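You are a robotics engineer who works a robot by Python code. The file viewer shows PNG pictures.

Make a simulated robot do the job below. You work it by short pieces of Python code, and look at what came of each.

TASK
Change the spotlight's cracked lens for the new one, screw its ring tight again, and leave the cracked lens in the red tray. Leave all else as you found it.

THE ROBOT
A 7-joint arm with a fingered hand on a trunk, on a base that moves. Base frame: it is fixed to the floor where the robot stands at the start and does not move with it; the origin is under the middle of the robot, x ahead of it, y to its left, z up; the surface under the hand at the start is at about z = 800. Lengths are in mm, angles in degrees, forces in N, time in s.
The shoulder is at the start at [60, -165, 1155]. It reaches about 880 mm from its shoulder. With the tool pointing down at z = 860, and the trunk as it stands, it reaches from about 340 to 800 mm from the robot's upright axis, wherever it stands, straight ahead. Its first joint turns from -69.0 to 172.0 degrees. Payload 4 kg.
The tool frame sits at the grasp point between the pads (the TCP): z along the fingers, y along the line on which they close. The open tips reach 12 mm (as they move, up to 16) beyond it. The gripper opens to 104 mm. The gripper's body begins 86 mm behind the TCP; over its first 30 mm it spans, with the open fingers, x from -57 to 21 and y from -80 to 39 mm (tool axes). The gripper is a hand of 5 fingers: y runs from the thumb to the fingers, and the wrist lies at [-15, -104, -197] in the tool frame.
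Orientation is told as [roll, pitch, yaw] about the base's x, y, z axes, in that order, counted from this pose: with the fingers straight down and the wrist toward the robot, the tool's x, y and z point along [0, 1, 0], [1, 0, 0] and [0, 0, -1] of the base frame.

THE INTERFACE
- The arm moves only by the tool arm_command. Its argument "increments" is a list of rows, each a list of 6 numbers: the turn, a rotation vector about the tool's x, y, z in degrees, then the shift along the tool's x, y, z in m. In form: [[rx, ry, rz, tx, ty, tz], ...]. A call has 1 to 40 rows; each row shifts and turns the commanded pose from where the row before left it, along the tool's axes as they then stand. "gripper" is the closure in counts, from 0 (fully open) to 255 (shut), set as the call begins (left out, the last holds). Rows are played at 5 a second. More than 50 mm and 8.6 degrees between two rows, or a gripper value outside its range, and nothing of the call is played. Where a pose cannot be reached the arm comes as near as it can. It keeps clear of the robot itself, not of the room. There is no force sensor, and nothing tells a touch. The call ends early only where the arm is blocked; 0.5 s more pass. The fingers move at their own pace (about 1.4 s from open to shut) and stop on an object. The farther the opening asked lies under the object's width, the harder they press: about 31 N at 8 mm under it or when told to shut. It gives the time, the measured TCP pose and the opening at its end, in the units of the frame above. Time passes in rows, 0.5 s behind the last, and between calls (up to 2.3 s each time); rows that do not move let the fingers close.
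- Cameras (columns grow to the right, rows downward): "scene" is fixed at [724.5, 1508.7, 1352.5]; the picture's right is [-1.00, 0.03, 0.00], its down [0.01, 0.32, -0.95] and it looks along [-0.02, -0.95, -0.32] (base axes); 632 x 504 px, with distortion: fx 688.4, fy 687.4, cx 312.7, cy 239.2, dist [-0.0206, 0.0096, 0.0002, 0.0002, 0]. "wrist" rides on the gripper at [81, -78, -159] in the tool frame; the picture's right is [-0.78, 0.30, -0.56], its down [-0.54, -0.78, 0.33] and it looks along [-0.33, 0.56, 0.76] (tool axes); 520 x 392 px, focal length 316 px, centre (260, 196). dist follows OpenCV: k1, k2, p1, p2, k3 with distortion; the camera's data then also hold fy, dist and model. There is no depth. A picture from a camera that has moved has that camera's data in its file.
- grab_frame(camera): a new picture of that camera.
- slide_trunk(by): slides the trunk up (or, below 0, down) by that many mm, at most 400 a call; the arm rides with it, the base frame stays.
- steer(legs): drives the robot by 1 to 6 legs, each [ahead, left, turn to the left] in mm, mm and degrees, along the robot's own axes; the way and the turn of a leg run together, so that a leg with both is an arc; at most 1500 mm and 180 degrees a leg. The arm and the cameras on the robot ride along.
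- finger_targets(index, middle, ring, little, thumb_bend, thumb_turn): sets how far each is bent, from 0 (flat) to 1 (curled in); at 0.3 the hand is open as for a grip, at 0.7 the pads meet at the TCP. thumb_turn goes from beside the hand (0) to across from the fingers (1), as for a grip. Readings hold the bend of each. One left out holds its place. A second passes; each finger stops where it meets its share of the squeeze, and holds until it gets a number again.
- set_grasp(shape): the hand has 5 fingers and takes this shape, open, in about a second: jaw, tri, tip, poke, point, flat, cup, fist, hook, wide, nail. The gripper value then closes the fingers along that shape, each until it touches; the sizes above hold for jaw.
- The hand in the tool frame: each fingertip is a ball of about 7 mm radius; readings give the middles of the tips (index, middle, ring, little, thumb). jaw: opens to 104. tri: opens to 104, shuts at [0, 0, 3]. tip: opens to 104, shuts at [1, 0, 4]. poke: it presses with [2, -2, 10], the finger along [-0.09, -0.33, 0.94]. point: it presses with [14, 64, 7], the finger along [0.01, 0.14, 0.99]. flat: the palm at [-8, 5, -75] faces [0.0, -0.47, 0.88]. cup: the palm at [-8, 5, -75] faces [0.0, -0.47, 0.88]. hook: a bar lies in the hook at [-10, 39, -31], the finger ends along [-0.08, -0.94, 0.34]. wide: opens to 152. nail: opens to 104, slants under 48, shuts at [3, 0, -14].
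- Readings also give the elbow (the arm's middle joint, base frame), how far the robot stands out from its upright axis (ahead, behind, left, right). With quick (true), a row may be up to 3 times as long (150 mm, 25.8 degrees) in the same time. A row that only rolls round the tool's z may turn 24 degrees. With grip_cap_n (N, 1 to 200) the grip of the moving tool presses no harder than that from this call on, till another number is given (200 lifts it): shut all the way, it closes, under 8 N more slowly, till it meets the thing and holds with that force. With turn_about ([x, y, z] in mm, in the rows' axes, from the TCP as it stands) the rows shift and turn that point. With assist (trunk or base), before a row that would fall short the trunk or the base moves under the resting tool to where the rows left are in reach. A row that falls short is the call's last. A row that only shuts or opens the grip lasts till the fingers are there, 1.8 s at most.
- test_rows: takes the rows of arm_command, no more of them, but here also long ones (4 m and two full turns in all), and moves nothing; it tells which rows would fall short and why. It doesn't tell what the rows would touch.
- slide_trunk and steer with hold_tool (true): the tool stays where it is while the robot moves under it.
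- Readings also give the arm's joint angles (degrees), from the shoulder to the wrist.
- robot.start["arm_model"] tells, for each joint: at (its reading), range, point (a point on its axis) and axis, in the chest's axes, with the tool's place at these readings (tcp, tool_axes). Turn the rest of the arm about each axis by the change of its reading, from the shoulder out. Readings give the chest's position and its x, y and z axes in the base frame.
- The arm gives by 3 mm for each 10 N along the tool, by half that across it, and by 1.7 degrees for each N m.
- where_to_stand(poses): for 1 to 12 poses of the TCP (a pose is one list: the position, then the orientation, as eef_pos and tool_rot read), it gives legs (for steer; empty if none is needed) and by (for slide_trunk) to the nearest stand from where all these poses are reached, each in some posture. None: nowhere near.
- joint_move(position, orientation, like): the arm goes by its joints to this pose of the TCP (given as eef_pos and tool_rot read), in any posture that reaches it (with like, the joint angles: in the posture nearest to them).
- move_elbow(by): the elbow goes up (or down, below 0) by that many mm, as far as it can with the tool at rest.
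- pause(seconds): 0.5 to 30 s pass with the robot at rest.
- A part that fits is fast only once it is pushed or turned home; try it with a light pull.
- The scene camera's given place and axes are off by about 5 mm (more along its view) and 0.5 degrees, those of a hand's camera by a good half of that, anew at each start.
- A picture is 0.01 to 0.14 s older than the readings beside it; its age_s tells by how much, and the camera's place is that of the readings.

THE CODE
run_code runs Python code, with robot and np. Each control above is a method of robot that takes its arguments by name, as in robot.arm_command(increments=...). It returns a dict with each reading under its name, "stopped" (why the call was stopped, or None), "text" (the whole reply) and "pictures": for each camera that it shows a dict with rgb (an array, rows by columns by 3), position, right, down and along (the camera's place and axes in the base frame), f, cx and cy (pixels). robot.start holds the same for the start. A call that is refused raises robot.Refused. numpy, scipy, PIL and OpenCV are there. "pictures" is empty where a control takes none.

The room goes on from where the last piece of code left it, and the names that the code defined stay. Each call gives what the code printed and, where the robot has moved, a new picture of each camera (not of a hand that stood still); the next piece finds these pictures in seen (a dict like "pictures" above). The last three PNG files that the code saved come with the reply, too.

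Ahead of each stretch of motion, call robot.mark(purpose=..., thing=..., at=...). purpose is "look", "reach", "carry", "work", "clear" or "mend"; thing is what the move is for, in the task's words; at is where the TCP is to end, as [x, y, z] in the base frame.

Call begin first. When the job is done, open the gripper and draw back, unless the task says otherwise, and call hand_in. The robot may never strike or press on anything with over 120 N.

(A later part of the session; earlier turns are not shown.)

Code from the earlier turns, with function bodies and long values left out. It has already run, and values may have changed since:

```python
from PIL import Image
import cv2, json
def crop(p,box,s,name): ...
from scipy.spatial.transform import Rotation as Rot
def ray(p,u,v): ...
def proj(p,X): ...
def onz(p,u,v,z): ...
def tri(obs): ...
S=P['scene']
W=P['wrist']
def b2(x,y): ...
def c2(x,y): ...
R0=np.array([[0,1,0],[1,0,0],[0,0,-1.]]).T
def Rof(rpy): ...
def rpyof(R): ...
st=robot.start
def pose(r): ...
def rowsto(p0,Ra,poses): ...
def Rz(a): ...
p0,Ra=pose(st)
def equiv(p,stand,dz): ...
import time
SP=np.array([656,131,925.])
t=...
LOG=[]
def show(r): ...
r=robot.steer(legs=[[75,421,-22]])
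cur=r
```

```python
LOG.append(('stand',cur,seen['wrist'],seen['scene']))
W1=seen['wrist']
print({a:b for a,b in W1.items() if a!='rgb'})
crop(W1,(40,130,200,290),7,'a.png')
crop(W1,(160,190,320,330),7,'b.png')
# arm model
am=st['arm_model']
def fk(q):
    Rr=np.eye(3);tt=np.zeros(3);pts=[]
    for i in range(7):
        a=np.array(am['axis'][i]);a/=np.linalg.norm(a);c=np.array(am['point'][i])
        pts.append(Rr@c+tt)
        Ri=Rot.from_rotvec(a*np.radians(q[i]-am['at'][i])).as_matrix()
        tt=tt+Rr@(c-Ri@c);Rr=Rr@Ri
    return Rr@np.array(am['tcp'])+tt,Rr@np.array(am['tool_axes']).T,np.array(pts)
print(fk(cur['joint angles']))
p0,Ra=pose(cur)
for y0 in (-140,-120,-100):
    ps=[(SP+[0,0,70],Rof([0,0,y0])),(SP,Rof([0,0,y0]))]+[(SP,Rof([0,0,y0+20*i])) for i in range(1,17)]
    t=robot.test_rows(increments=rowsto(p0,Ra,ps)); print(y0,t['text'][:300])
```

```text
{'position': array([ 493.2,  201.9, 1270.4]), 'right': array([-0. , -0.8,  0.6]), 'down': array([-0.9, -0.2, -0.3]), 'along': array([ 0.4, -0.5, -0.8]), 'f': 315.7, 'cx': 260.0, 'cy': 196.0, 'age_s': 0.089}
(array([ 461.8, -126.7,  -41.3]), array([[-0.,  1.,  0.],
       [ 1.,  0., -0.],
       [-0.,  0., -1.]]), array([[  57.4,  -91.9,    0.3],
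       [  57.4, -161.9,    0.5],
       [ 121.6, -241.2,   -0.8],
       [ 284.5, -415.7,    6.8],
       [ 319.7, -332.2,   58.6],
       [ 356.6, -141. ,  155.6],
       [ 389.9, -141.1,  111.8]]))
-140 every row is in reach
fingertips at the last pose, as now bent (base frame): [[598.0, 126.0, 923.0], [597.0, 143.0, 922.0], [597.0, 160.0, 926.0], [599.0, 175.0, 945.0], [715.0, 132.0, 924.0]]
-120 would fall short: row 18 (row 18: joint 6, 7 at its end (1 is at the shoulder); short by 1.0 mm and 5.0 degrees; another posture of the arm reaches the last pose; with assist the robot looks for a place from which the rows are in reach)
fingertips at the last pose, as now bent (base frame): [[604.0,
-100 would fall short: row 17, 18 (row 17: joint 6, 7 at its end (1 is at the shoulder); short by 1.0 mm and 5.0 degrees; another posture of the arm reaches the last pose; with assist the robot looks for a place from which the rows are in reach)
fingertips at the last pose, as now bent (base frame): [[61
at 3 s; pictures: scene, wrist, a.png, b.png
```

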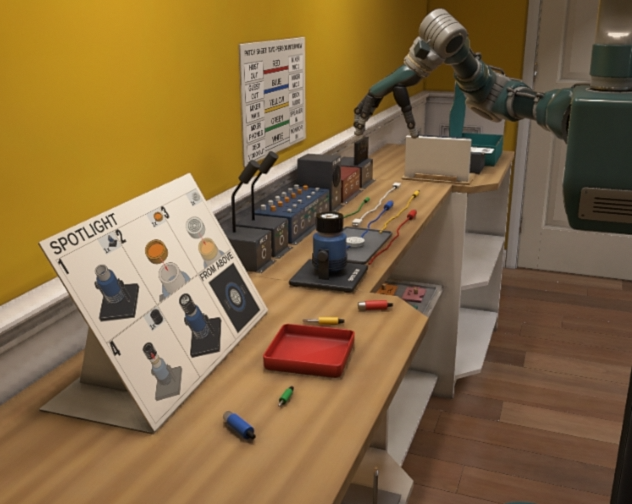

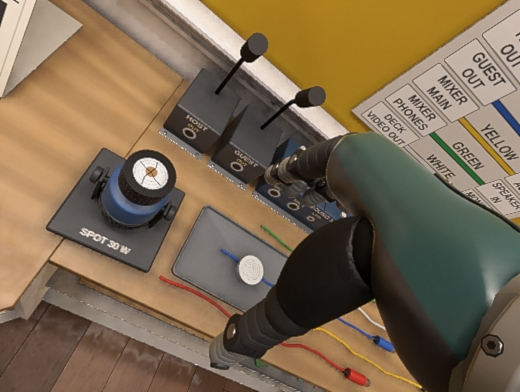

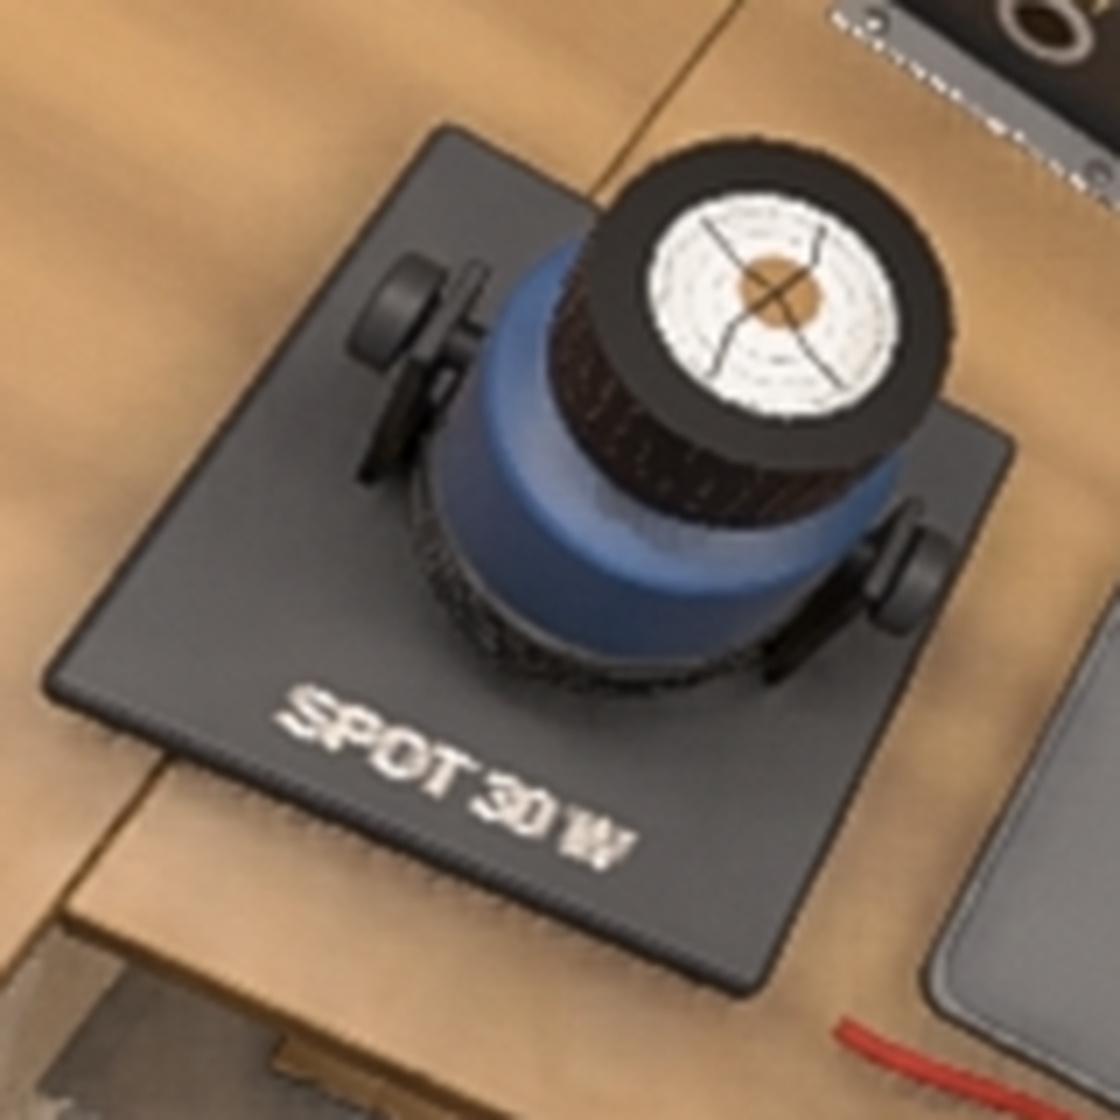

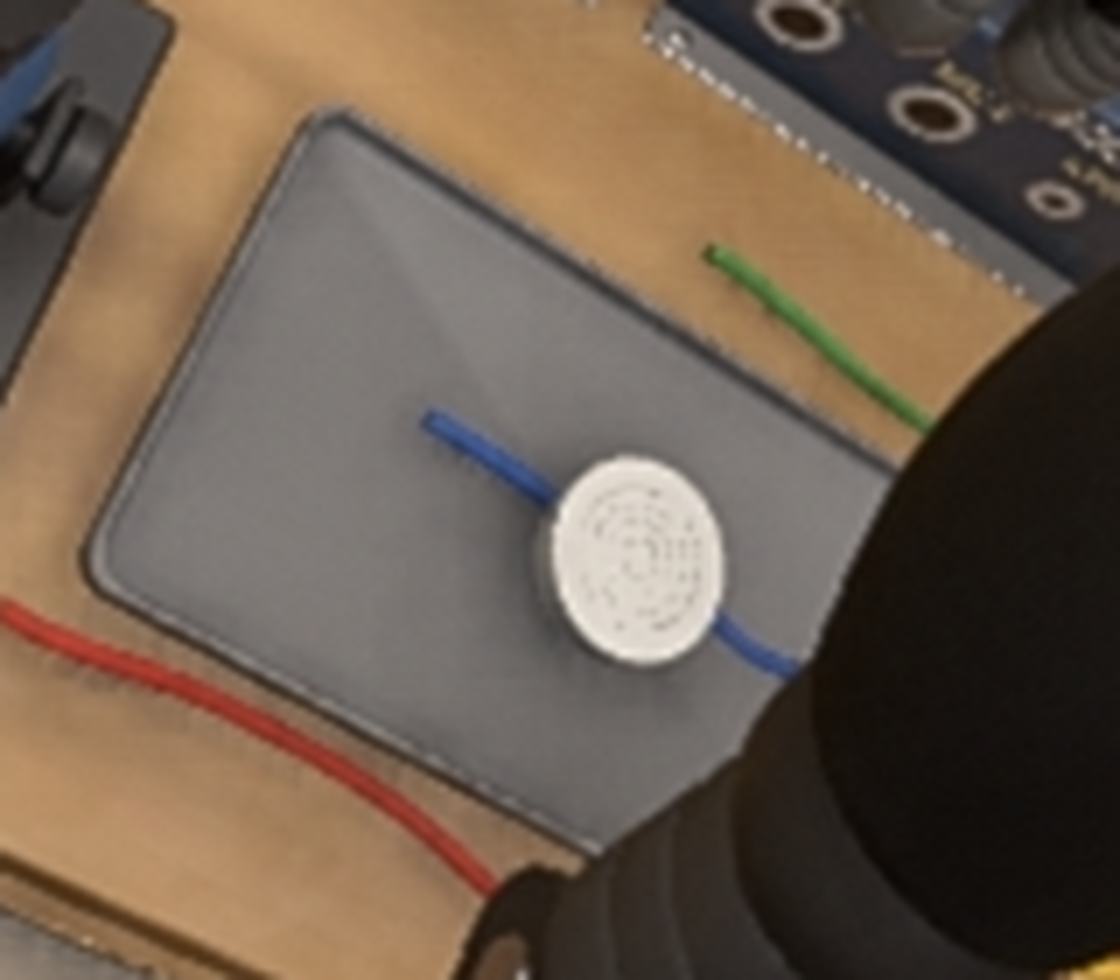

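```python
def a7(x,y): return (W1,40+x/7-.5,130+y/7-.5)
def b7(x,y): return (W1,160+x/7-.5,190+y/7-.5)
def c9(x,y): return (W,x/9-.5,y/9-.5)
print('crack centre',tri([a7(776,293),c9(303,133)]))
print('new lens',tri([b7(638,559),c2(577,825)]))
print('base corner',tri([a7(748,985),c2(78,588)]),tri([a7(1015,442),c2(432,428)]))
print('blue end',tri([b7(428,420),c2(481,690)]),'green end',tri([b7(708,252),c2(735,708)]))
print('tray',tri([b7(328,110),c2(510,518)]),tri([b7(88,570),c2(203,660)]))
print('guest mic',tri([(W1,317,95),c2(980,58)]))
print('host mic',tri([(W1,258,42),(S,210+318/7,140+170/7)]))
for z in (936,938,940):
    pts=np.array([onz(*a7(*q),z) for q in [(648,282),(760,192),(899,325),(790,418)]]); print(z,pts.mean(0),np.linalg.norm(pts-pts.mean(0),axis=1))
    pts=np.array([onz(*a7(*q),z) for q in [(585,275),(750,138),(955,330),(800,470)]]); print(z,pts.mean(0),np.linalg.norm(pts-pts.mean(0),axis=1))
pts=np.array([onz(*b7(*q),812) for q in [(552,545),(630,456),(724,570),(645,663)]]); print(pts.mean(0),np.linalg.norm(pts-pts.mean(0),axis=1))
from scipy.optimize import least_squares
lo=np.array(am['range'])[:,0];hi=np.array(am['range'])[:,1]
def chest(r): return np.array(r['chest position']),np.array(r['chest axes']).T
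def ik(p,R,q0,r):
    c,C=chest(r)
    def res(q):
        pp,RR,_=fk(q)
        return np.r_[C@pp+c-p,200*Rot.from_matrix((C@RR).T@R).as_rotvec(),0.01*(q-q0)]
    s=least_squares(res,np.clip(q0,lo+1,hi-1),bounds=(lo,hi)); return s.x,np.linalg.norm(s.fun[:6])
c,C=chest(cur)
print(C@fk(cur['joint angles'])[0]+c, C.T@fk(cur['joint angles'])[0]+c)
```

```text
crack centre (array([656.5, 127.7, 942.6]), [0.5, 0.5])
new lens (array([584.5, -81.7, 818.9]), [0.6, 0.6])
base corner (array([570.5,  86. , 814.2]), [0.1, 0.1]) (array([697.1,  41.7, 815.4]), [0.7, 0.7])
blue end (array([613.2, -27.7, 813.6]), [0.1, 0.1]) green end (array([ 669. , -110.9,  808.1]), [0.1, 0.1])
tray (array([684.9,   0.9, 811.5]), [0.7, 0.7]) (array([573.4,  47.4, 807.1]), [0.5, 0.5])
guest mic (array([ 775. ,  -47.4, 1038.1]), [1.0, 1.0])
host mic (array([ 812.9,   44.3, 1032.2]), [5.7, 5.7])
936 [658.5 125.7 936. ] [19.8 19.9 20.2 19.8]
936 [658.8 125.7 936. ] [29.2 29.4 29.8 28.9]
938 [657.5 126.2 938. ] [19.7 19.8 20.1 19.6]
938 [657.8 126.2 938. ] [29.  29.2 29.6 28.7]
940 [656.5 126.6 940. ] [19.6 19.6 20.  19.5]
940 [656.8 126.6 940. ] [28.8 29.  29.4 28.5]
[586.8 -86.5 812. ] [24.2 24.7 25.  24.7]
[ 533.8  102.2 1112.6] [ 628.6  447.2 1114.9]
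at 3 s; pictures: none, as the robot has not moved
```

```python
from scipy.interpolate import PchipInterpolator
CMD=[np.array(cur['eef_pos'],float),Rof(cur['tool_rot'])]
def yawof(R): return rpyof(R)[2]
def play(poses,name=None,**kw):
    global cur
    rows=rowsto(CMD[0],CMD[1],poses)
    r=robot.arm_command(increments=rows,**kw)
    CMD[0],CMD[1]=np.array(poses[-1][0],float),poses[-1][1]
    cur=r
    pm,Rm=pose(r)
    print(name,'| stopped',r['stopped'],'| t',r['clock'],'pos',r['eef_pos'],'rot',r['tool_rot'],'err',pm-CMD[0],Rot.from_matrix(Rm@CMD[1].T).as_rotvec(degrees=True),'gap',r['finger_gap'])
    print('   q',r['joint angles'],'elbow',r['elbow'],'tips',r['fingertips'])
    LOG.append((name,r,r['pictures'].get('wrist'),r['pictures'].get('scene')))
    return r
def glide(wps,v=35.,w=7.5,nmin=3,ease=True):
    """wps: list of [x,y,z,yaw], first = the present pose; smooth curve, eased at both ends"""
    wps=np.array(wps,float)
    d=np.maximum(np.linalg.norm(np.diff(wps[:,:3],axis=0),axis=1)/v,np.abs(np.diff(wps[:,3]))/w)
    s=np.r_[0,np.cumsum(np.maximum(d,1e-3))]
    f=PchipInterpolator(s,wps)
    u=np.linspace(0,s[-1],2000);Q=f(u)
    L=np.r_[0,np.cumsum(np.maximum(np.linalg.norm(np.diff(Q[:,:3],axis=0),axis=1)/v,np.abs(np.diff(Q[:,3]))/w))]+u*1e-9
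    n=max(nmin,int(np.ceil(L[-1]))+(2 if ease else 0))
    wt=np.ones(n)
    if ease and n>=5: wt[0]=wt[-1]=0.3; wt[1]=wt[-2]=0.75
    elif ease: wt[0]=wt[-1]=0.6
    k=np.cumsum(wt)/wt.sum()*L[-1]
    return [(q[:3],Rof([0,0,q[3]])) for q in f(np.interp(k,L,u))]
def here(y=None): return [*CMD[0],yawof(CMD[1]) if y is None else y]
ps=glide([here(),[657,127,985,-100]])
print(len(ps),robot.test_rows(increments=rowsto(*CMD,ps))['text'])
robot.mark(purpose='reach',thing="spotlight's ring",at=[657,127,985])
r=robot.set_grasp(shape='tri'); show(r)
r=play(ps,'above ring')
```

```text
13 every row is in reach
fingertips at the last pose, as now bent (base frame): [[653.0, 70.0, 983.0], [636.0, 72.0, 982.0], [620.0, 75.0, 986.0], [605.0, 80.0, 1005.0], [668.0, 186.0, 984.0]]
{'stopped': None, 'clock': 3.9, 'eef_pos': [533.6, 97.1, 1110.5], 'tool_rot': [0.1, 0.1, -22.0], 'finger_gap': 101.9, 'bend': [0.31, 0.3, 0.94, 0.93, 0.3, 0.97], 'fingertips': [[9.0, 57.6, 2.3], [-9.2, 59.3, 4.3], [-25.3, -6.7, -53.1], [-36.2, -8.9, -56.5], [0.2, -58.2, 1.8]], 'joint angles': [88.4, 51.1, -56.2, 125.6, 71.9, -104.8, 65.1], 'elbow': [260.7, -98.8, 1162.4], 'robot x, y, heading': [153.7, 395.3, -21.8], 'chest position': [152.8, 392.3, 1155.2]}
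above ring | stopped None | t 7.7 pos [656.8, 127.4, 986.5] rot [0.3, 0.2, -100.0] err [-0.2  0.4  1.5] [ 0.1 -0.3 -0. ] gap 101.9
   q [110.4, 14.1, -113.4, 85.3, 89.3, -103.9, 142.4] elbow [412.4, 41.4, 1264.5] tips [[9.0, 57.6, 2.3], [-9.2, 59.3, 4.3], [-24.3, -7.5, -55.0], [-36.8, -8.5, -61.0], [-1.1, -59.9, 2.0]]
at 8 s; pictures: scene, wrist
```

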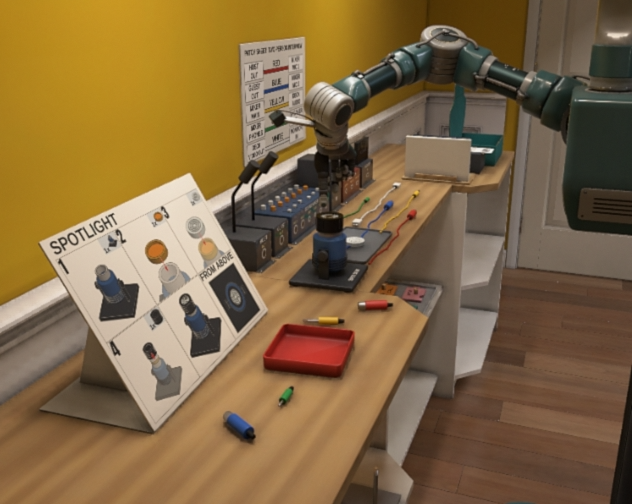

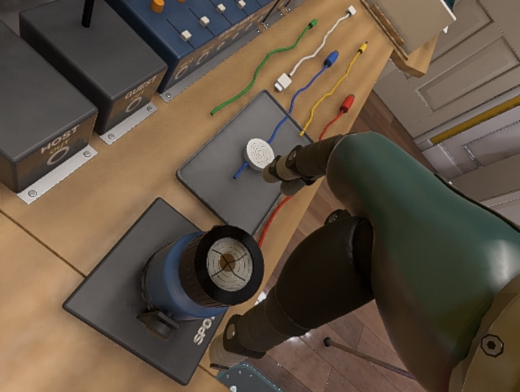

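```python
W2=seen['wrist']; LOG[-1]=(LOG[-1][0],cur,W2,seen['scene'])
crop(W2,(160,205,280,325),9,'a.png')
crop(W2,(150,10,380,220),5,'b.png')
crop(W2,(0,60,220,392),3.5,'c.png')
for n,r_,w_,s_ in LOG:
    p,R=pose(r_); 
    print(n,R.T@(w_['position']-p), np.round(R.T@w_['along']*1000),np.round(R.T@w_['right']*1000))
```

```text
start [  81.3  -77.4 -159. ] [-334.  557.  760.] [-776.  296. -558.]
stand [  81.9  -77.2 -159.6] [-335.  554.  762.] [-776.  297. -557.]
above ring [  81.7  -79.6 -158.2] [-333.  556.  762.] [-776.  297. -557.]
at 8 s; pictures: a.png, b.png, c.png
```

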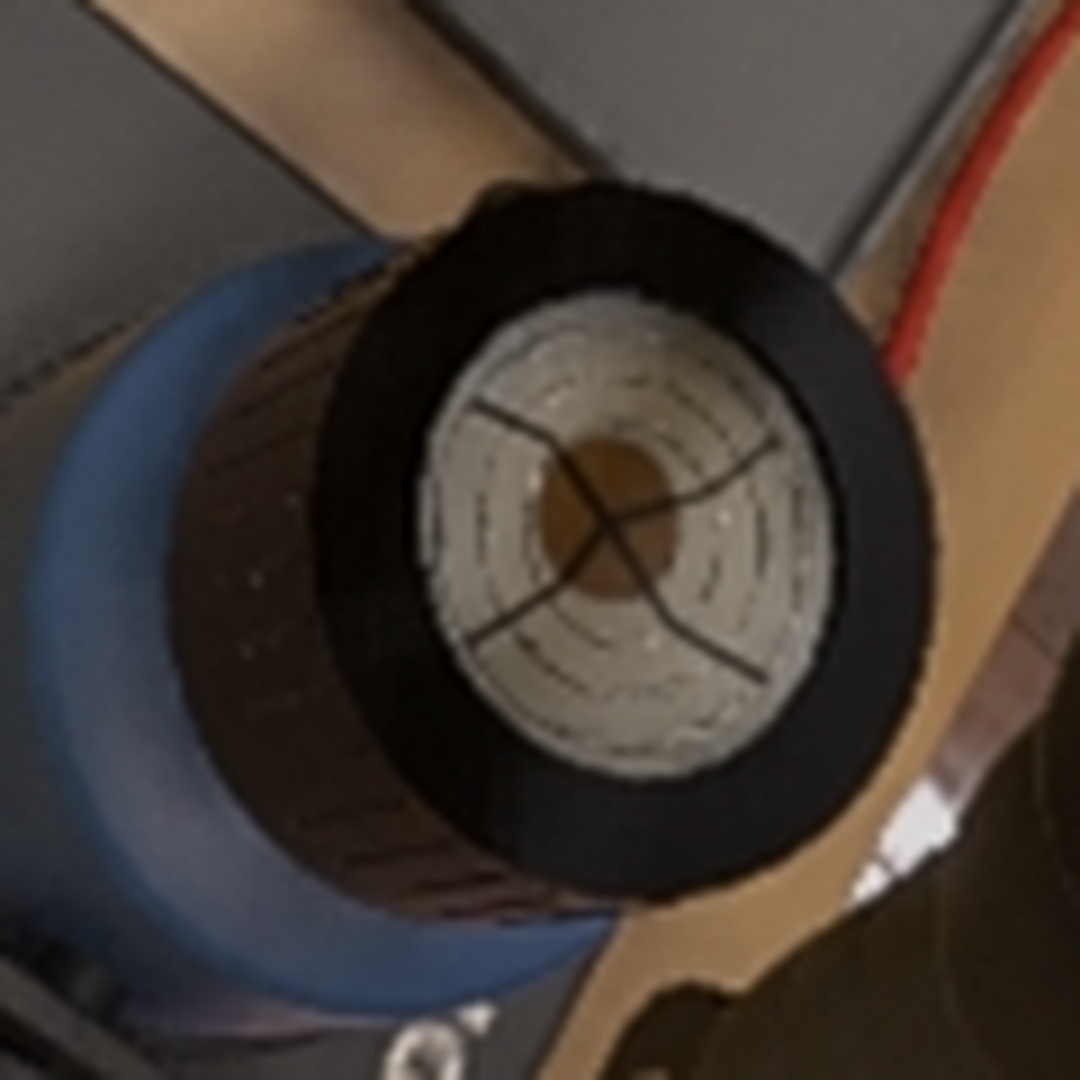

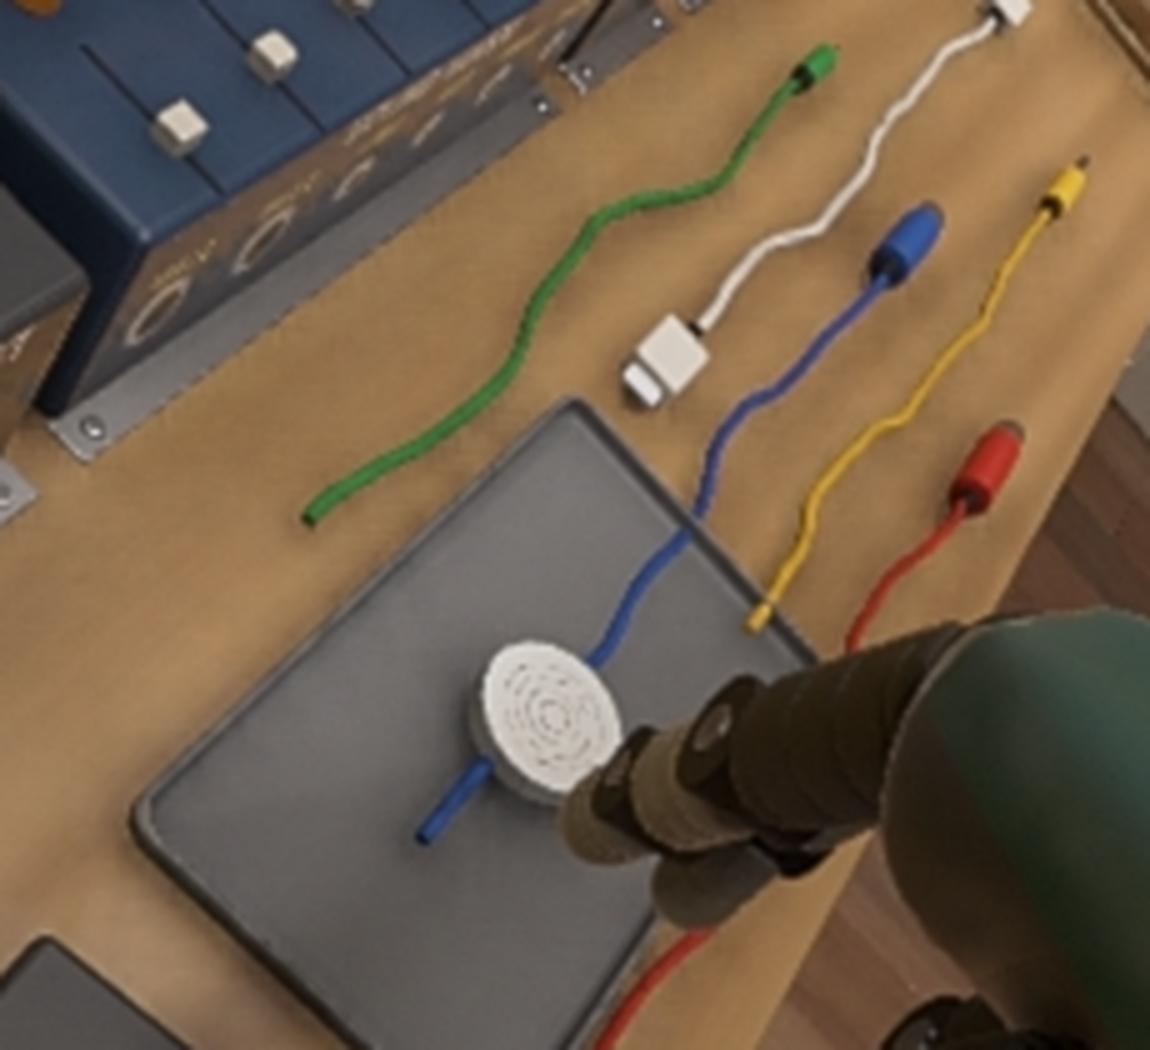

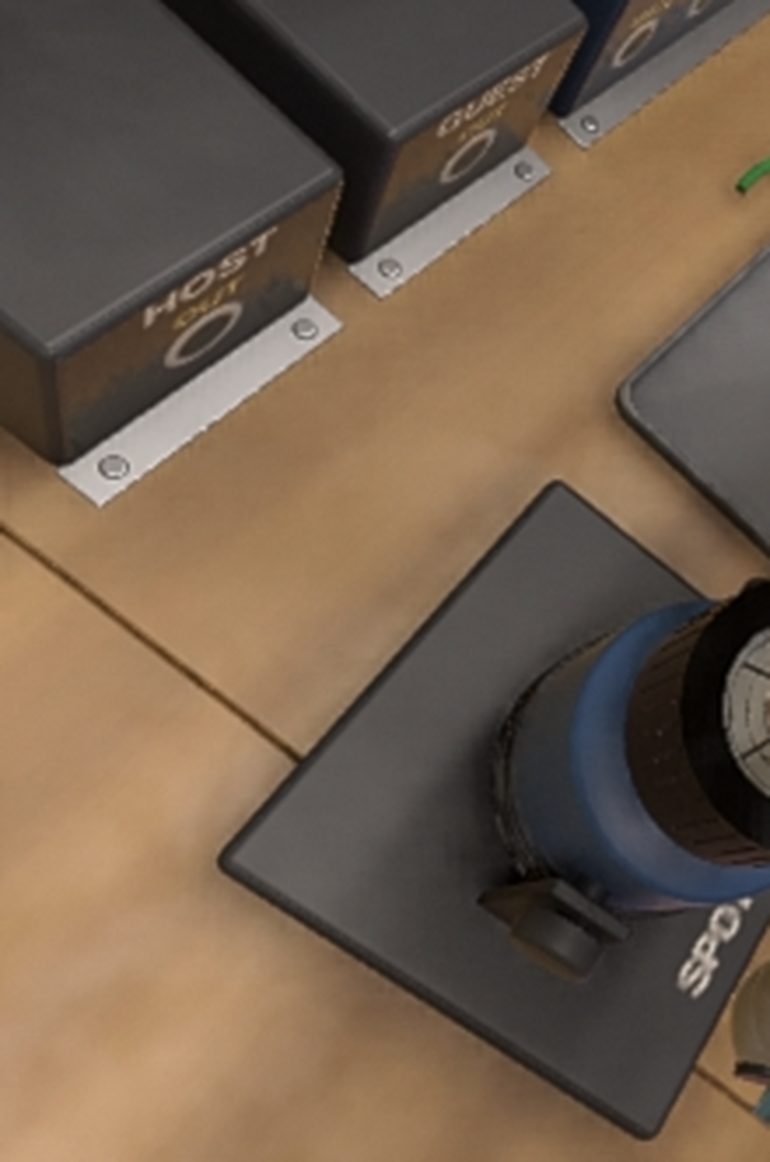

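```python
def a9(x,y): return (W2,160+x/9-.5,205+y/9-.5)
def b5(x,y): return (W2,150+x/5-.5,10+y/5-.5)
def c35(x,y): return (W2,x/3.5-.5,60+y/3.5-.5)
def c35w(x,y): return (W,x/3.5-.5,150+y/3.5-.5)
OBS={
'crack':[a7(776,293),c9(303,133),a9(610,526)],
'newlens':[b7(638,559),c2(577,825),b5(551,716)],
'blue':[b7(428,420),c2(481,690),b5(423,838)],
'green':[b7(708,252),c2(735,708),b5(309,519)],
'crk1':[a7(704,219),a9(765,682)],
'crk2':[a7(823,227),a9(467,645)],
'crk3':[a7(843,389),a9(472,401)],
'crk4':[a7(712,376),a9(778,443)],
'hostjack':[c2(560,239),c35(203,337)],
'guestjack':[c2(713,434),c35(468,156),a7(1046,24)],
'mic1':[c2(843,596),b5(158,313),b7(798,18)],
'mic2':[c2(911,686),b5(262,241),b7(932,112)],
'yellow':[c2(681,1105),b5(753,626)],
'usb':[c2(936,1094),b5(672,352)],
'screw':[b7(681,42),b5(93,428),c2(780,600)],
'screwg':[a7(878,22),c35(390,267)],
}
DEL=np.zeros(6)
def fix(p,d=None):
    d=DEL if d is None else d
    Rc=np.array([p['right'],p['down'],p['along']]).T
    q=dict(p); q['position']=np.array(p['position'])+Rc@d[:3]
    Rn=Rc@Rot.from_rotvec(d[3:],degrees=True).as_matrix()
    q['right'],q['down'],q['along']=Rn.T
    return q
def bundle(OBS,sp=0.4,sr=0.06,verbose=True):
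    names=list(OBS); X0=np.array([tri(OBS[n])[0] for n in names])
    ids=[]
    for n in names:
        for o in OBS[n]:
            if id(o[0]) not in ids: ids.append(id(o[0]))
    def res(x):
        d=x[:6];e=x[6:6+6*len(ids)].reshape(-1,6);X=x[6+6*len(ids):].reshape(-1,3);out=[d[:3]/3,d[3:]/0.3,(e[:,:3]/sp).ravel(),(e[:,3:]/sr).ravel()]
        cams={}
        for n,Xi in zip(names,X):
            for p,u,v in OBS[n]:
                if id(p) not in cams: cams[id(p)]=fix(p,d+e[ids.index(id(p))])
                out.append((proj(cams[id(p)],Xi)[0]-[u,v])/0.3)
        return np.concatenate(out)
    s=least_squares(res,np.r_[np.zeros(6+6*len(ids)),X0.ravel()],loss='soft_l1',f_scale=2)
    cov=np.linalg.inv(s.jac.T@s.jac);sd=np.sqrt(np.diag(cov))
    X=s.x[6+6*len(ids):].reshape(-1,3);sX=sd[6+6*len(ids):].reshape(-1,3)
    if verbose:
        print('delta',np.round(s.x[:6],2).tolist(),'sd',np.round(sd[:6],2).tolist(),'rms',np.sqrt(np.mean(s.fun**2)))
        for n,a,b,c_ in zip(names,X,sX,X0): print(n,a,b,'raw',c_,tri(OBS[n])[1])
    return s.x[:6],dict(zip(names,X))
DEL,XX=bundle(OBS)
F2=fix(W2)
def circ(pts):
    A=np.c_[2*pts[:,:2],np.ones(len(pts))];b=(pts[:,:2]**2).sum(1);c_=np.linalg.lstsq(A,b,rcond=None)[0];r_=np.sqrt(c_[2]+c_[0]**2+c_[1]**2)
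    return c_[:2],round(float(r_),1),np.round(np.linalg.norm(pts[:,:2]-c_[:2],axis=1)-r_,1)
for z in (938,940,942):
    print(z,'outer',circ(np.array([onz(F2,*a9(*q)[1:],z) for q in [(313,520),(380,300),(600,181),(820,278),(938,570),(870,790),(650,903),(400,760)]])))
    print(z,'inner',circ(np.array([onz(F2,*a9(*q)[1:],z) for q in [(419,510),(480,340),(605,290),(770,385),(833,560),(780,715),(650,778),(480,685)]])))
for z in (905,908,911):
    print(z,'bottom',circ(np.array([onz(F2,*a9(*q)[1:],z) for q in [(235,375),(180,480),(166,580),(200,735),(300,865),(420,920)]])))
```

```text
delta [0.32, 3.39, -1.05, -0.09, -0.25, 0.2] sd [2.14, 1.6, 2.62, 0.15, 0.16, 0.2] rms 24.414511358902043
crack [654.1 128.6 940. ] [0.9 0.9 3.6] raw [655.8 127.  943.8] [1.0, 0.8, 1.0]
newlens [581.7 -82.2 813.4] [0.9 0.9 3.9] raw [584.5 -81.9 819.5] [0.4, 0.9, 0.7]
blue [610.3 -27.5 809.1] [0.8 0.7 3.9] raw [612.7 -27.7 815.2] [0.7, 0.3, 0.7]
green [ 665.1 -110.6  805.1] [0.7 0.9 4. ] raw [ 667.1 -109.7  811.3] [1.2, 0.8, 0.7]
crk1 [651.1 144.2 965.1] [1.  1.  3.5] raw [653.3 142.9 969. ] [1.9, 1.9]
crk2 [663.3 140.7 938.7] [0.9 1.  3.6] raw [666.5 131.2 948.3] [8.0, 8.0]
crk3 [654.9 110.6 906.1] [0.9 0.9 3.7] raw [657. 108. 912.] [0.8, 0.8]
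crk4 [641.3 118.4 941.7] [0.9 0.9 3.6] raw [642.5 125.5 944.8] [10.2, 10.2]
hostjack [795.6  50.5 831.1] [1.  0.9 4.2] raw [794.7  49.5 837.6] [0.3, 0.3]
guestjack [758.3 -41.9 831.5] [0.8 0.9 4. ] raw [769.3  -4.7 847.3] [40.7, 26.5, 61.5]
mic1 [ 725.  -122.7  832.2] [0.8 1.  4. ] raw [ 726.6 -121.5  838.1] [1.1, 1.2, 1.2]
mic2 [ 707.2 -167.9  831. ] [0.9 1.2 4. ] raw [ 709.1 -166.3  837. ] [0.7, 1.0, 1.2]
yellow [ 510.4 -164.9  806.6] [1.2 1.2 4. ] raw [ 513.8 -164.1  813. ] [0.3, 0.3]
usb [ 560.8 -258.3  808.3] [1.2 1.7 4.1] raw [ 563.8 -256.5  814.6] [0.7, 0.7]
screw [ 726.3 -104.6  801.8] [0.8 1.  4.1] raw [ 727.4 -103.5  808.4] [0.4, 0.7, 0.9]
screwg [760.6  46.2 896. ] [0.9 0.9 4. ] raw [747.6  86.  920.4] [27.8, 27.8]
938 outer (array([649.9, 127.2]), 29.0, array([ 0. ,  0.1,  0.3, -0.2, -0.3,  0.3,  0.3, -0.5]))
938 inner (array([651.1, 127.6]), 19.4, array([-0.4,  0.6,  0.4, -0.8, -0.2,  0.5,  0.4, -0.6]))
940 outer (array([650.8, 127.8]), 28.7, array([ 0. ,  0.1,  0.3, -0.2, -0.3,  0.3,  0.3, -0.5]))
940 inner (array([652. , 128.3]), 19.2, array([-0.4,  0.6,  0.4, -0.8, -0.2,  0.5,  0.4, -0.6]))
942 outer (array([651.8, 128.5]), 28.4, array([ 0. ,  0.1,  0.3, -0.2, -0.3,  0.3,  0.3, -0.5]))
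942 inner (array([653. , 128.9]), 19.0, array([-0.4,  0.6,  0.4, -0.8, -0.2,  0.5,  0.4, -0.6]))
905 bottom (array([649.2, 126.3]), 29.7, array([-0.1,  0.1,  0. , -0.1,  0. , -0. ]))
908 bottom (array([650.4, 127.2]), 29.4, array([-0.1,  0.1,  0. , -0.1,  0. , -0. ]))
911 bottom (array([651.7, 128. ]), 29.0, array([-0.1,  0.1,  0. , -0.1,  0. , -0. ]))
at 8 s; pictures: none, as the robot has not moved
```

```python
OBS.update({'crk1':[a7(704,219),a9(467,645),c9(255,15)],'crk2':[a7(823,227),a9(472,401),c9(432,120)],'crk3':[a7(843,389),a9(778,443),c9(330,258)],'crk4':[a7(712,376),a9(765,682),c9(130,152)],
'hostjack':[c2(560,239),c35(203,337),a7(1046,24)],'guestjack':[c2(713,434),c35(468,156)],'screwg':[a7(878,22),c35(114,467)]})
DEL,XX=bundle(OBS)
F0,F1,F2=fix(W),fix(W1),fix(W2)
for z in (938,940,942,944):
    print(z,'outer2',circ(np.array([onz(F2,*a9(*q)[1:],z) for q in [(313,520),(380,300),(600,181),(820,278),(938,570),(870,790),(650,903),(400,760)]]))[:2],
      'inner2',circ(np.array([onz(F2,*a9(*q)[1:],z) for q in [(419,510),(480,340),(605,290),(770,385),(833,560),(780,715),(650,778),(480,685)]]))[:2],
      'inner1',circ(np.array([onz(F1,*a7(*q)[1:],z) for q in [(648,282),(760,192),(899,325),(790,418)]]))[:2],
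      'inner0',circ(np.array([onz(F0,*c9(*q)[1:],z) for q in [(84,80),(200,6),(400,80),(494,195),(370,276),(180,205)]]))[:2])
for z in (905,908,911):
    print(z,'bottom',circ(np.array([onz(F2,*a9(*q)[1:],z) for q in [(235,375),(180,480),(166,580),(200,735),(300,865),(420,920)]])))
# fingertips overlay
def overlay(p,r,pts,box,s,name,rad=None):
    im=np.array(Image.fromarray(p['rgb']).crop(box).resize((int((box[2]-box[0])*s),int((box[3]-box[1])*s)),Image.LANCZOS))
    for X in pts:
        uv=(proj(p,X)+.5-box[:2])*s
        for q in uv: cv2.circle(im,(int(round(q[0])),int(round(q[1]))),1,(0,255,0),-1)
    Image.fromarray(im).save(name)
def ball(p,c_,r_=7):
    d=c_-p['position'];d/=np.linalg.norm(d);a=np.cross(d,[0,0,1.]);a/=np.linalg.norm(a);b=np.cross(d,a);t=np.linspace(0,2*np.pi,40)[:,None]
    return c_+r_*(np.cos(t)*a+np.sin(t)*b)
p,R=pose(cur)
tips=[p+R@np.array(t) for t in cur['fingertips']]
overlay(F2,cur,[ball(F2,t) for t in tips],(180,130,340,392),4,'a.png')
```

```text
delta [-0.37, 1.92, -1.05, -0.31, -0.21, 0.16] sd [2.07, 1.42, 2.56, 0.14, 0.15, 0.18] rms 0.5488855630936886
crack [654.4 128.3 939.4] [0.8 0.8 3.5] raw [655.8 127.  943.8] [1.0, 0.8, 1.0]
newlens [581.5 -82.3 812.4] [0.8 0.8 3.7] raw [584.5 -81.9 819.5] [0.4, 0.9, 0.7]
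blue [610.2 -27.7 808.1] [0.8 0.7 3.8] raw [612.7 -27.7 815.2] [0.7, 0.3, 0.7]
green [ 665.  -111.   803.8] [0.7 0.9 3.9] raw [ 667.1 -109.7  811.3] [1.2, 0.8, 0.7]
crk1 [664.3 140.9 939.7] [0.9 0.9 3.5] raw [665.5 139.5 944.3] [0.8, 1.0, 0.6]
crk2 [668.4 122.1 938.8] [0.8 0.8 3.5] raw [669.6 121.  943.4] [1.0, 1.0, 0.8]
crk3 [640.7 116.4 939.3] [0.8 0.8 3.4] raw [642.4 115.1 943.8] [0.5, 0.6, 0.4]
crk4 [637.6 136.4 939.2] [0.9 0.9 3.4] raw [639.2 134.9 943.5] [1.0, 1.1, 1.1]
hostjack [796.1  49.7 829.6] [1.  0.8 4. ] raw [795.1  49.8 837.8] [0.6, 0.6, 0.9]
guestjack [758.2 -43.2 829.8] [0.8 0.8 3.8] raw [758.2 -42.4 837.2] [0.3, 0.3]
mic1 [ 725.  -123.2  830.9] [0.8 1.  3.8] raw [ 726.6 -121.5  838.1] [1.1, 1.2, 1.2]
mic2 [ 707.2 -168.5  829.7] [0.8 1.1 3.8] raw [ 709.1 -166.3  837. ] [0.7, 1.0, 1.2]
yellow [ 510.  -165.1  805.5] [1.2 1.1 3.8] raw [ 513.8 -164.1  813. ] [0.3, 0.3]
usb [ 560.3 -258.9  806.9] [1.2 1.5 3.9] raw [ 563.8 -256.5  814.6] [0.7, 0.7]
screw [ 726.3 -105.2  800.3] [0.7 1.  3.9] raw [ 727.4 -103.5  808.4] [0.4, 0.7, 0.9]
screwg [803.2  81.  798.3] [1.1 0.9 4.5] raw [800.5  81.9 810.7] [0.5, 0.5]
938 outer2 (array([650.6, 126.8]), 29.0) inner2 (array([651.7, 127.3]), 19.4) inner1 (array([653.4, 127.6]), 19.7) inner0 (array([653.9, 129. ]), 18.8)
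940 outer2 (array([651.5, 127.5]), 28.7) inner2 (array([652.7, 127.9]), 19.2) inner1 (array([652.4, 128. ]), 19.6) inner0 (array([652.2, 127.9]), 18.7)
942 outer2 (array([652.5, 128.1]), 28.4) inner2 (array([653.6, 128.6]), 19.0) inner1 (array([651.4, 128.5]), 19.5) inner0 (array([650.6, 126.8]), 18.6)
944 outer2 (array([653.4, 128.8]), 28.2) inner2 (array([654.6, 129.2]), 18.8) inner1 (array([650.4, 128.9]), 19.4) inner0 (array([649. , 125.7]), 18.5)
905 bottom (array([649.8, 126.1]), 29.7, array([-0.1,  0.1,  0. , -0.1,  0. ,  0. ]))
908 bottom (array([651.1, 126.9]), 29.4, array([-0.1,  0.1,  0. , -0.1,  0. ,  0. ]))
911 bottom (array([652.3, 127.7]), 29.0, array([-0.1,  0.1,  0. , -0.1,  0. ,  0. ]))
at 8 s; pictures: a.png
```

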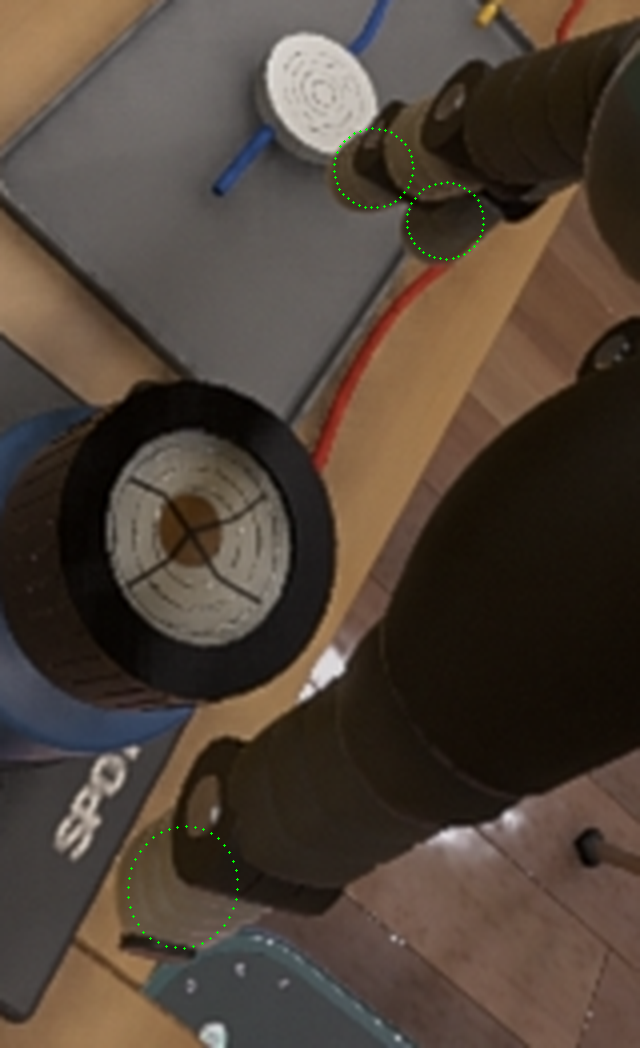

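```python
AX=np.array([652.3,127.8])
robot.mark(purpose='reach',thing="spotlight's ring",at=[*AX,927])
ps=glide([here(),[*AX,955,-100],[*AX,927,-100]],v=18)
r=play(ps,'at ring',gripper=50)
r=play([ps[-1]],'grip ring',gripper=255)
```

```text
at ring | stopped None | t 9.1 pos [653.1, 129.0, 928.6] rot [0.2, 0.2, -100.0] err [0.8 1.2 1.6] [ 0.2 -0.2 -0. ] gap 85.1
   q [105.7, 13.6, -116.6, 86.7, 86.6, -99.6, 146.4] elbow [424.1, 41.4, 1234.3] tips [[9.0, 49.2, 4.5], [-9.3, 48.9, 3.6], [-24.3, -7.5, -55.0], [-36.7, -7.1, -62.5], [-0.6, -49.2, 3.2]]
grip ring | stopped None | t 11.8 pos [653.3, 128.5, 927.0] rot [0.2, 0.2, -99.8] err [1.  0.7 0. ] [ 0.2 -0.2  0.2] gap 43.4
   q [105.7, 13.7, -116.6, 86.7, 86.5, -99.5, 146.3] elbow [424.1, 41.4, 1234.3] tips [[9.0, 31.9, 4.4], [-10.0, 32.2, 3.3], [-24.6, -8.0, -61.6], [-35.5, -7.3, -67.0], [0.0, -32.0, 3.0]]
at 12 s; pictures: scene, wrist
```

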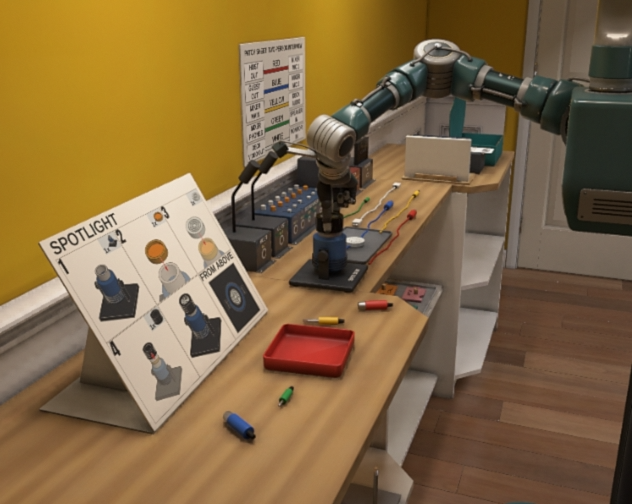

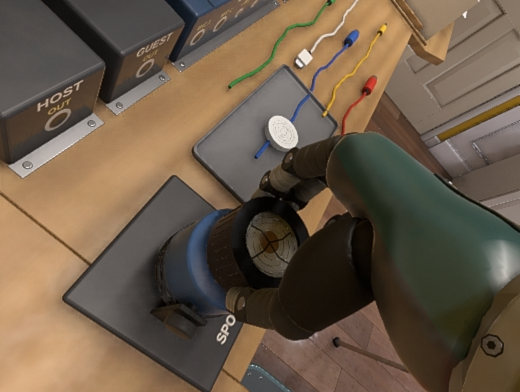

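```python
W3=seen['wrist'];F3=fix(W3)
p,R=pose(cur)
tips=[p+R@np.array(t) for t in cur['fingertips']]
def circle(c_,z,r_,n=80):
    t=np.linspace(0,2*np.pi,n);return np.c_[c_[0]+r_*np.cos(t),c_[1]+r_*np.sin(t),np.full(n,z)]
overlay(F3,cur,[ball(F3,tips[i]) for i in (0,1,4)]+[circle(AX,940,19.3),circle(AX,940,28.8),circle(AX,910,29)],(190,150,350,340),6,'a.png')
crop(seen['scene'],(290,170,380,290),9,'b.png')
print(cur['text'])
```

```text
clock: 11.8
eef_pos: [653.3, 128.5, 927.0]
tool_rot: [0.2, 0.2, -99.8]
finger_gap: 43.4
shape: tri
bend: [0.51, 0.51, 0.99, 1.0, 0.55, 1.0]
fingertips: [[9.0, 31.9, 4.4], [-10.0, 32.2, 3.3], [-24.6, -8.0, -61.6], [-35.5, -7.3, -67.0], [0.0, -32.0, 3.0]]
joint angles: [105.7, 13.7, -116.6, 86.7, 86.5, -99.5, 146.3]
elbow: [424.1, 41.4, 1234.3]
joints allow a turn about the tool's z of: [40.0, -120.0]
trunk travel left (down, up): [-650.0, 260.0]
robot x, y, heading: [153.7, 395.3, -21.7]
stands out: [597.0, 240.0, 240.0, 304.0]
chest position: [154.6, 392.6, 1153.3]
chest axes: [[0.9275, -0.3737, -0.0034], [0.3737, 0.9276, 0.0012], [0.0027, -0.0024, 1.0]]
at 12 s; pictures: a.png, b.png
```

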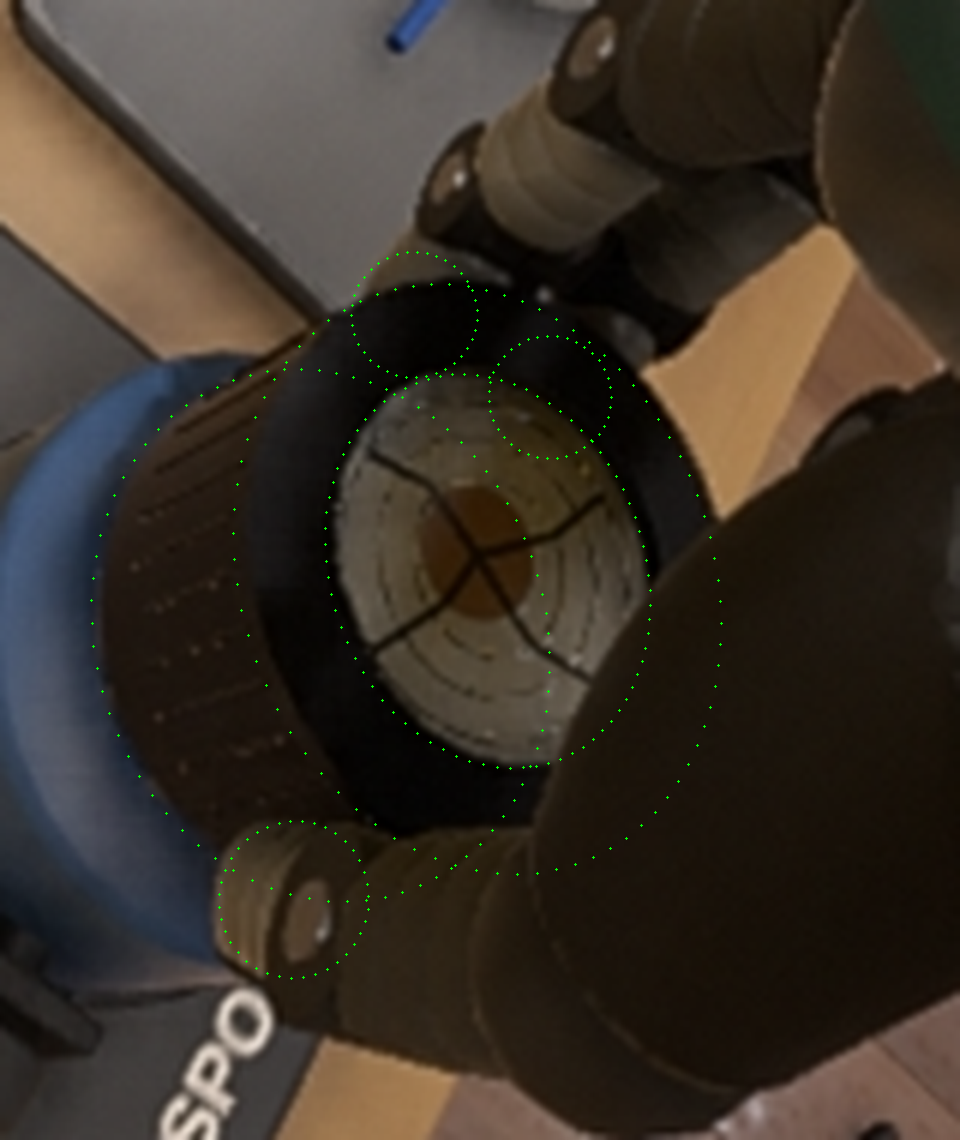

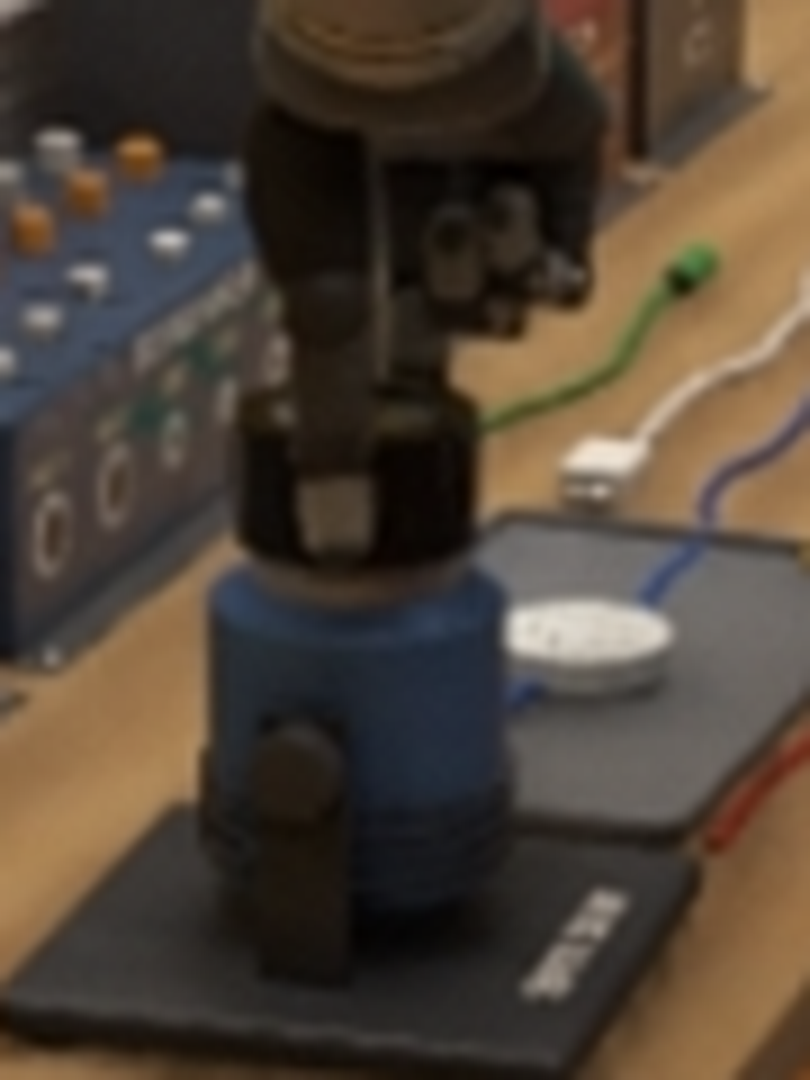

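```python
robot.mark(purpose='work',thing="spotlight's ring",at=[*AX,927.3])
ps=glide([here(-100),[*AX,927.3,-70]],w=6)
r=play(ps,'loosen30')
def after():
    w=cur['pictures']['wrist'];s=cur['pictures']['scene']
    overlay(fix(w),cur,[circle(AX,940,19.3),circle(AX,910,29)],(190,150,350,340),5,'a.png')
    a=np.array(Image.fromarray(S['rgb']).crop((280,190,380,300)).resize((700,770),Image.LANCZOS))
    b=np.array(Image.fromarray(s['rgb']).crop((280,190,380,300)).resize((700,770),Image.LANCZOS))
    Image.fromarray(np.hstack([a,b])).save('b.png')
after()
```

```text
loosen30 | stopped None | t 13.7 pos [651.7, 128.4, 927.8] rot [0.0, 0.2, -70.0] err [-0.6  0.6  0.5] [0.2 0.1 0. ] gap 42.8
   q [108.3, 20.3, -118.4, 99.9, 73.2, -87.5, 127.7] elbow [398.3, 10.2, 1250.7] tips [[8.0, 32.8, 3.8], [-8.9, 31.8, 4.4], [-24.5, -3.4, -66.3], [-37.2, -6.3, -71.6], [1.6, -32.1, 2.3]]
Traceback (most recent call last):
  File "code14", line 11, in <module>
    after()
    ~~~~~^^
  File "code14", line 6, in after
    w=cur['pictures']['wrist'];s=cur['pictures']['scene']
      ~~~~~~~~~~~~~~~^^^^^^^^^
KeyError: 'wrist'
at 14 s; pictures: scene, wrist
```

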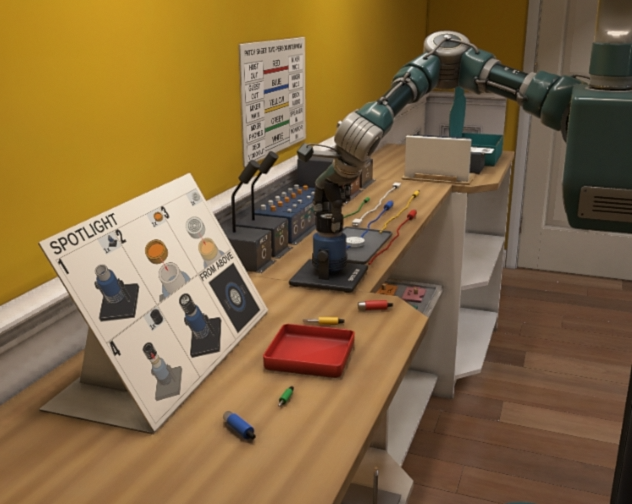

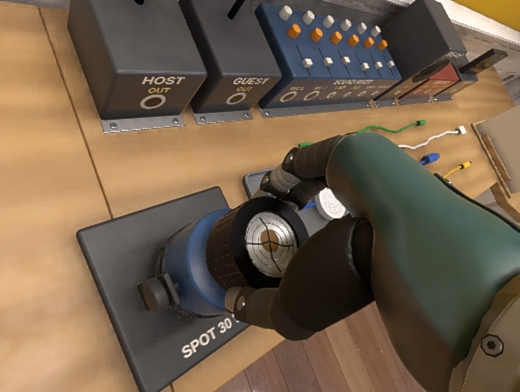

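```python
PICS={'W':W,'W1':W1,'W2':W2,'W3':W3}
def after(name,w=None,s=None,zt=940):
    w=w or robot.grab_frame(camera='wrist')['pictures']['wrist'];s=s or robot.grab_frame(camera='scene')['pictures']['scene']
    PICS[name]=w;PICS[name+'_s']=s;PICS[name+'_r']=cur
    overlay(fix(w),cur,[circle(AX,zt,19.3),circle(AX,zt-30,28.3)],(170,150,350,340),5,'a.png')
    a=np.array(Image.fromarray(S['rgb']).crop((280,190,380,300)).resize((700,770),Image.LANCZOS))
    b=np.array(Image.fromarray(s['rgb']).crop((280,190,380,300)).resize((700,770),Image.LANCZOS))
    Image.fromarray(np.hstack([a,b])).save('b.png')
after('W4',seen['wrist'],seen['scene'])
def side(p,box,s): return np.array(Image.fromarray(p['rgb']).crop(box).resize((int((box[2]-box[0])*s),int((box[3]-box[1])*s)),Image.LANCZOS))
def gam(a,g=0.55): return (255*(a/255.)**g).astype(np.uint8)
Image.fromarray(gam(np.hstack([side(W3,(200,190,310,310),7),side(PICS['W4'],(200,190,310,310),7)]))).save('c.png')
```

```text
at 14 s; pictures: a.png, b.png, c.png
```

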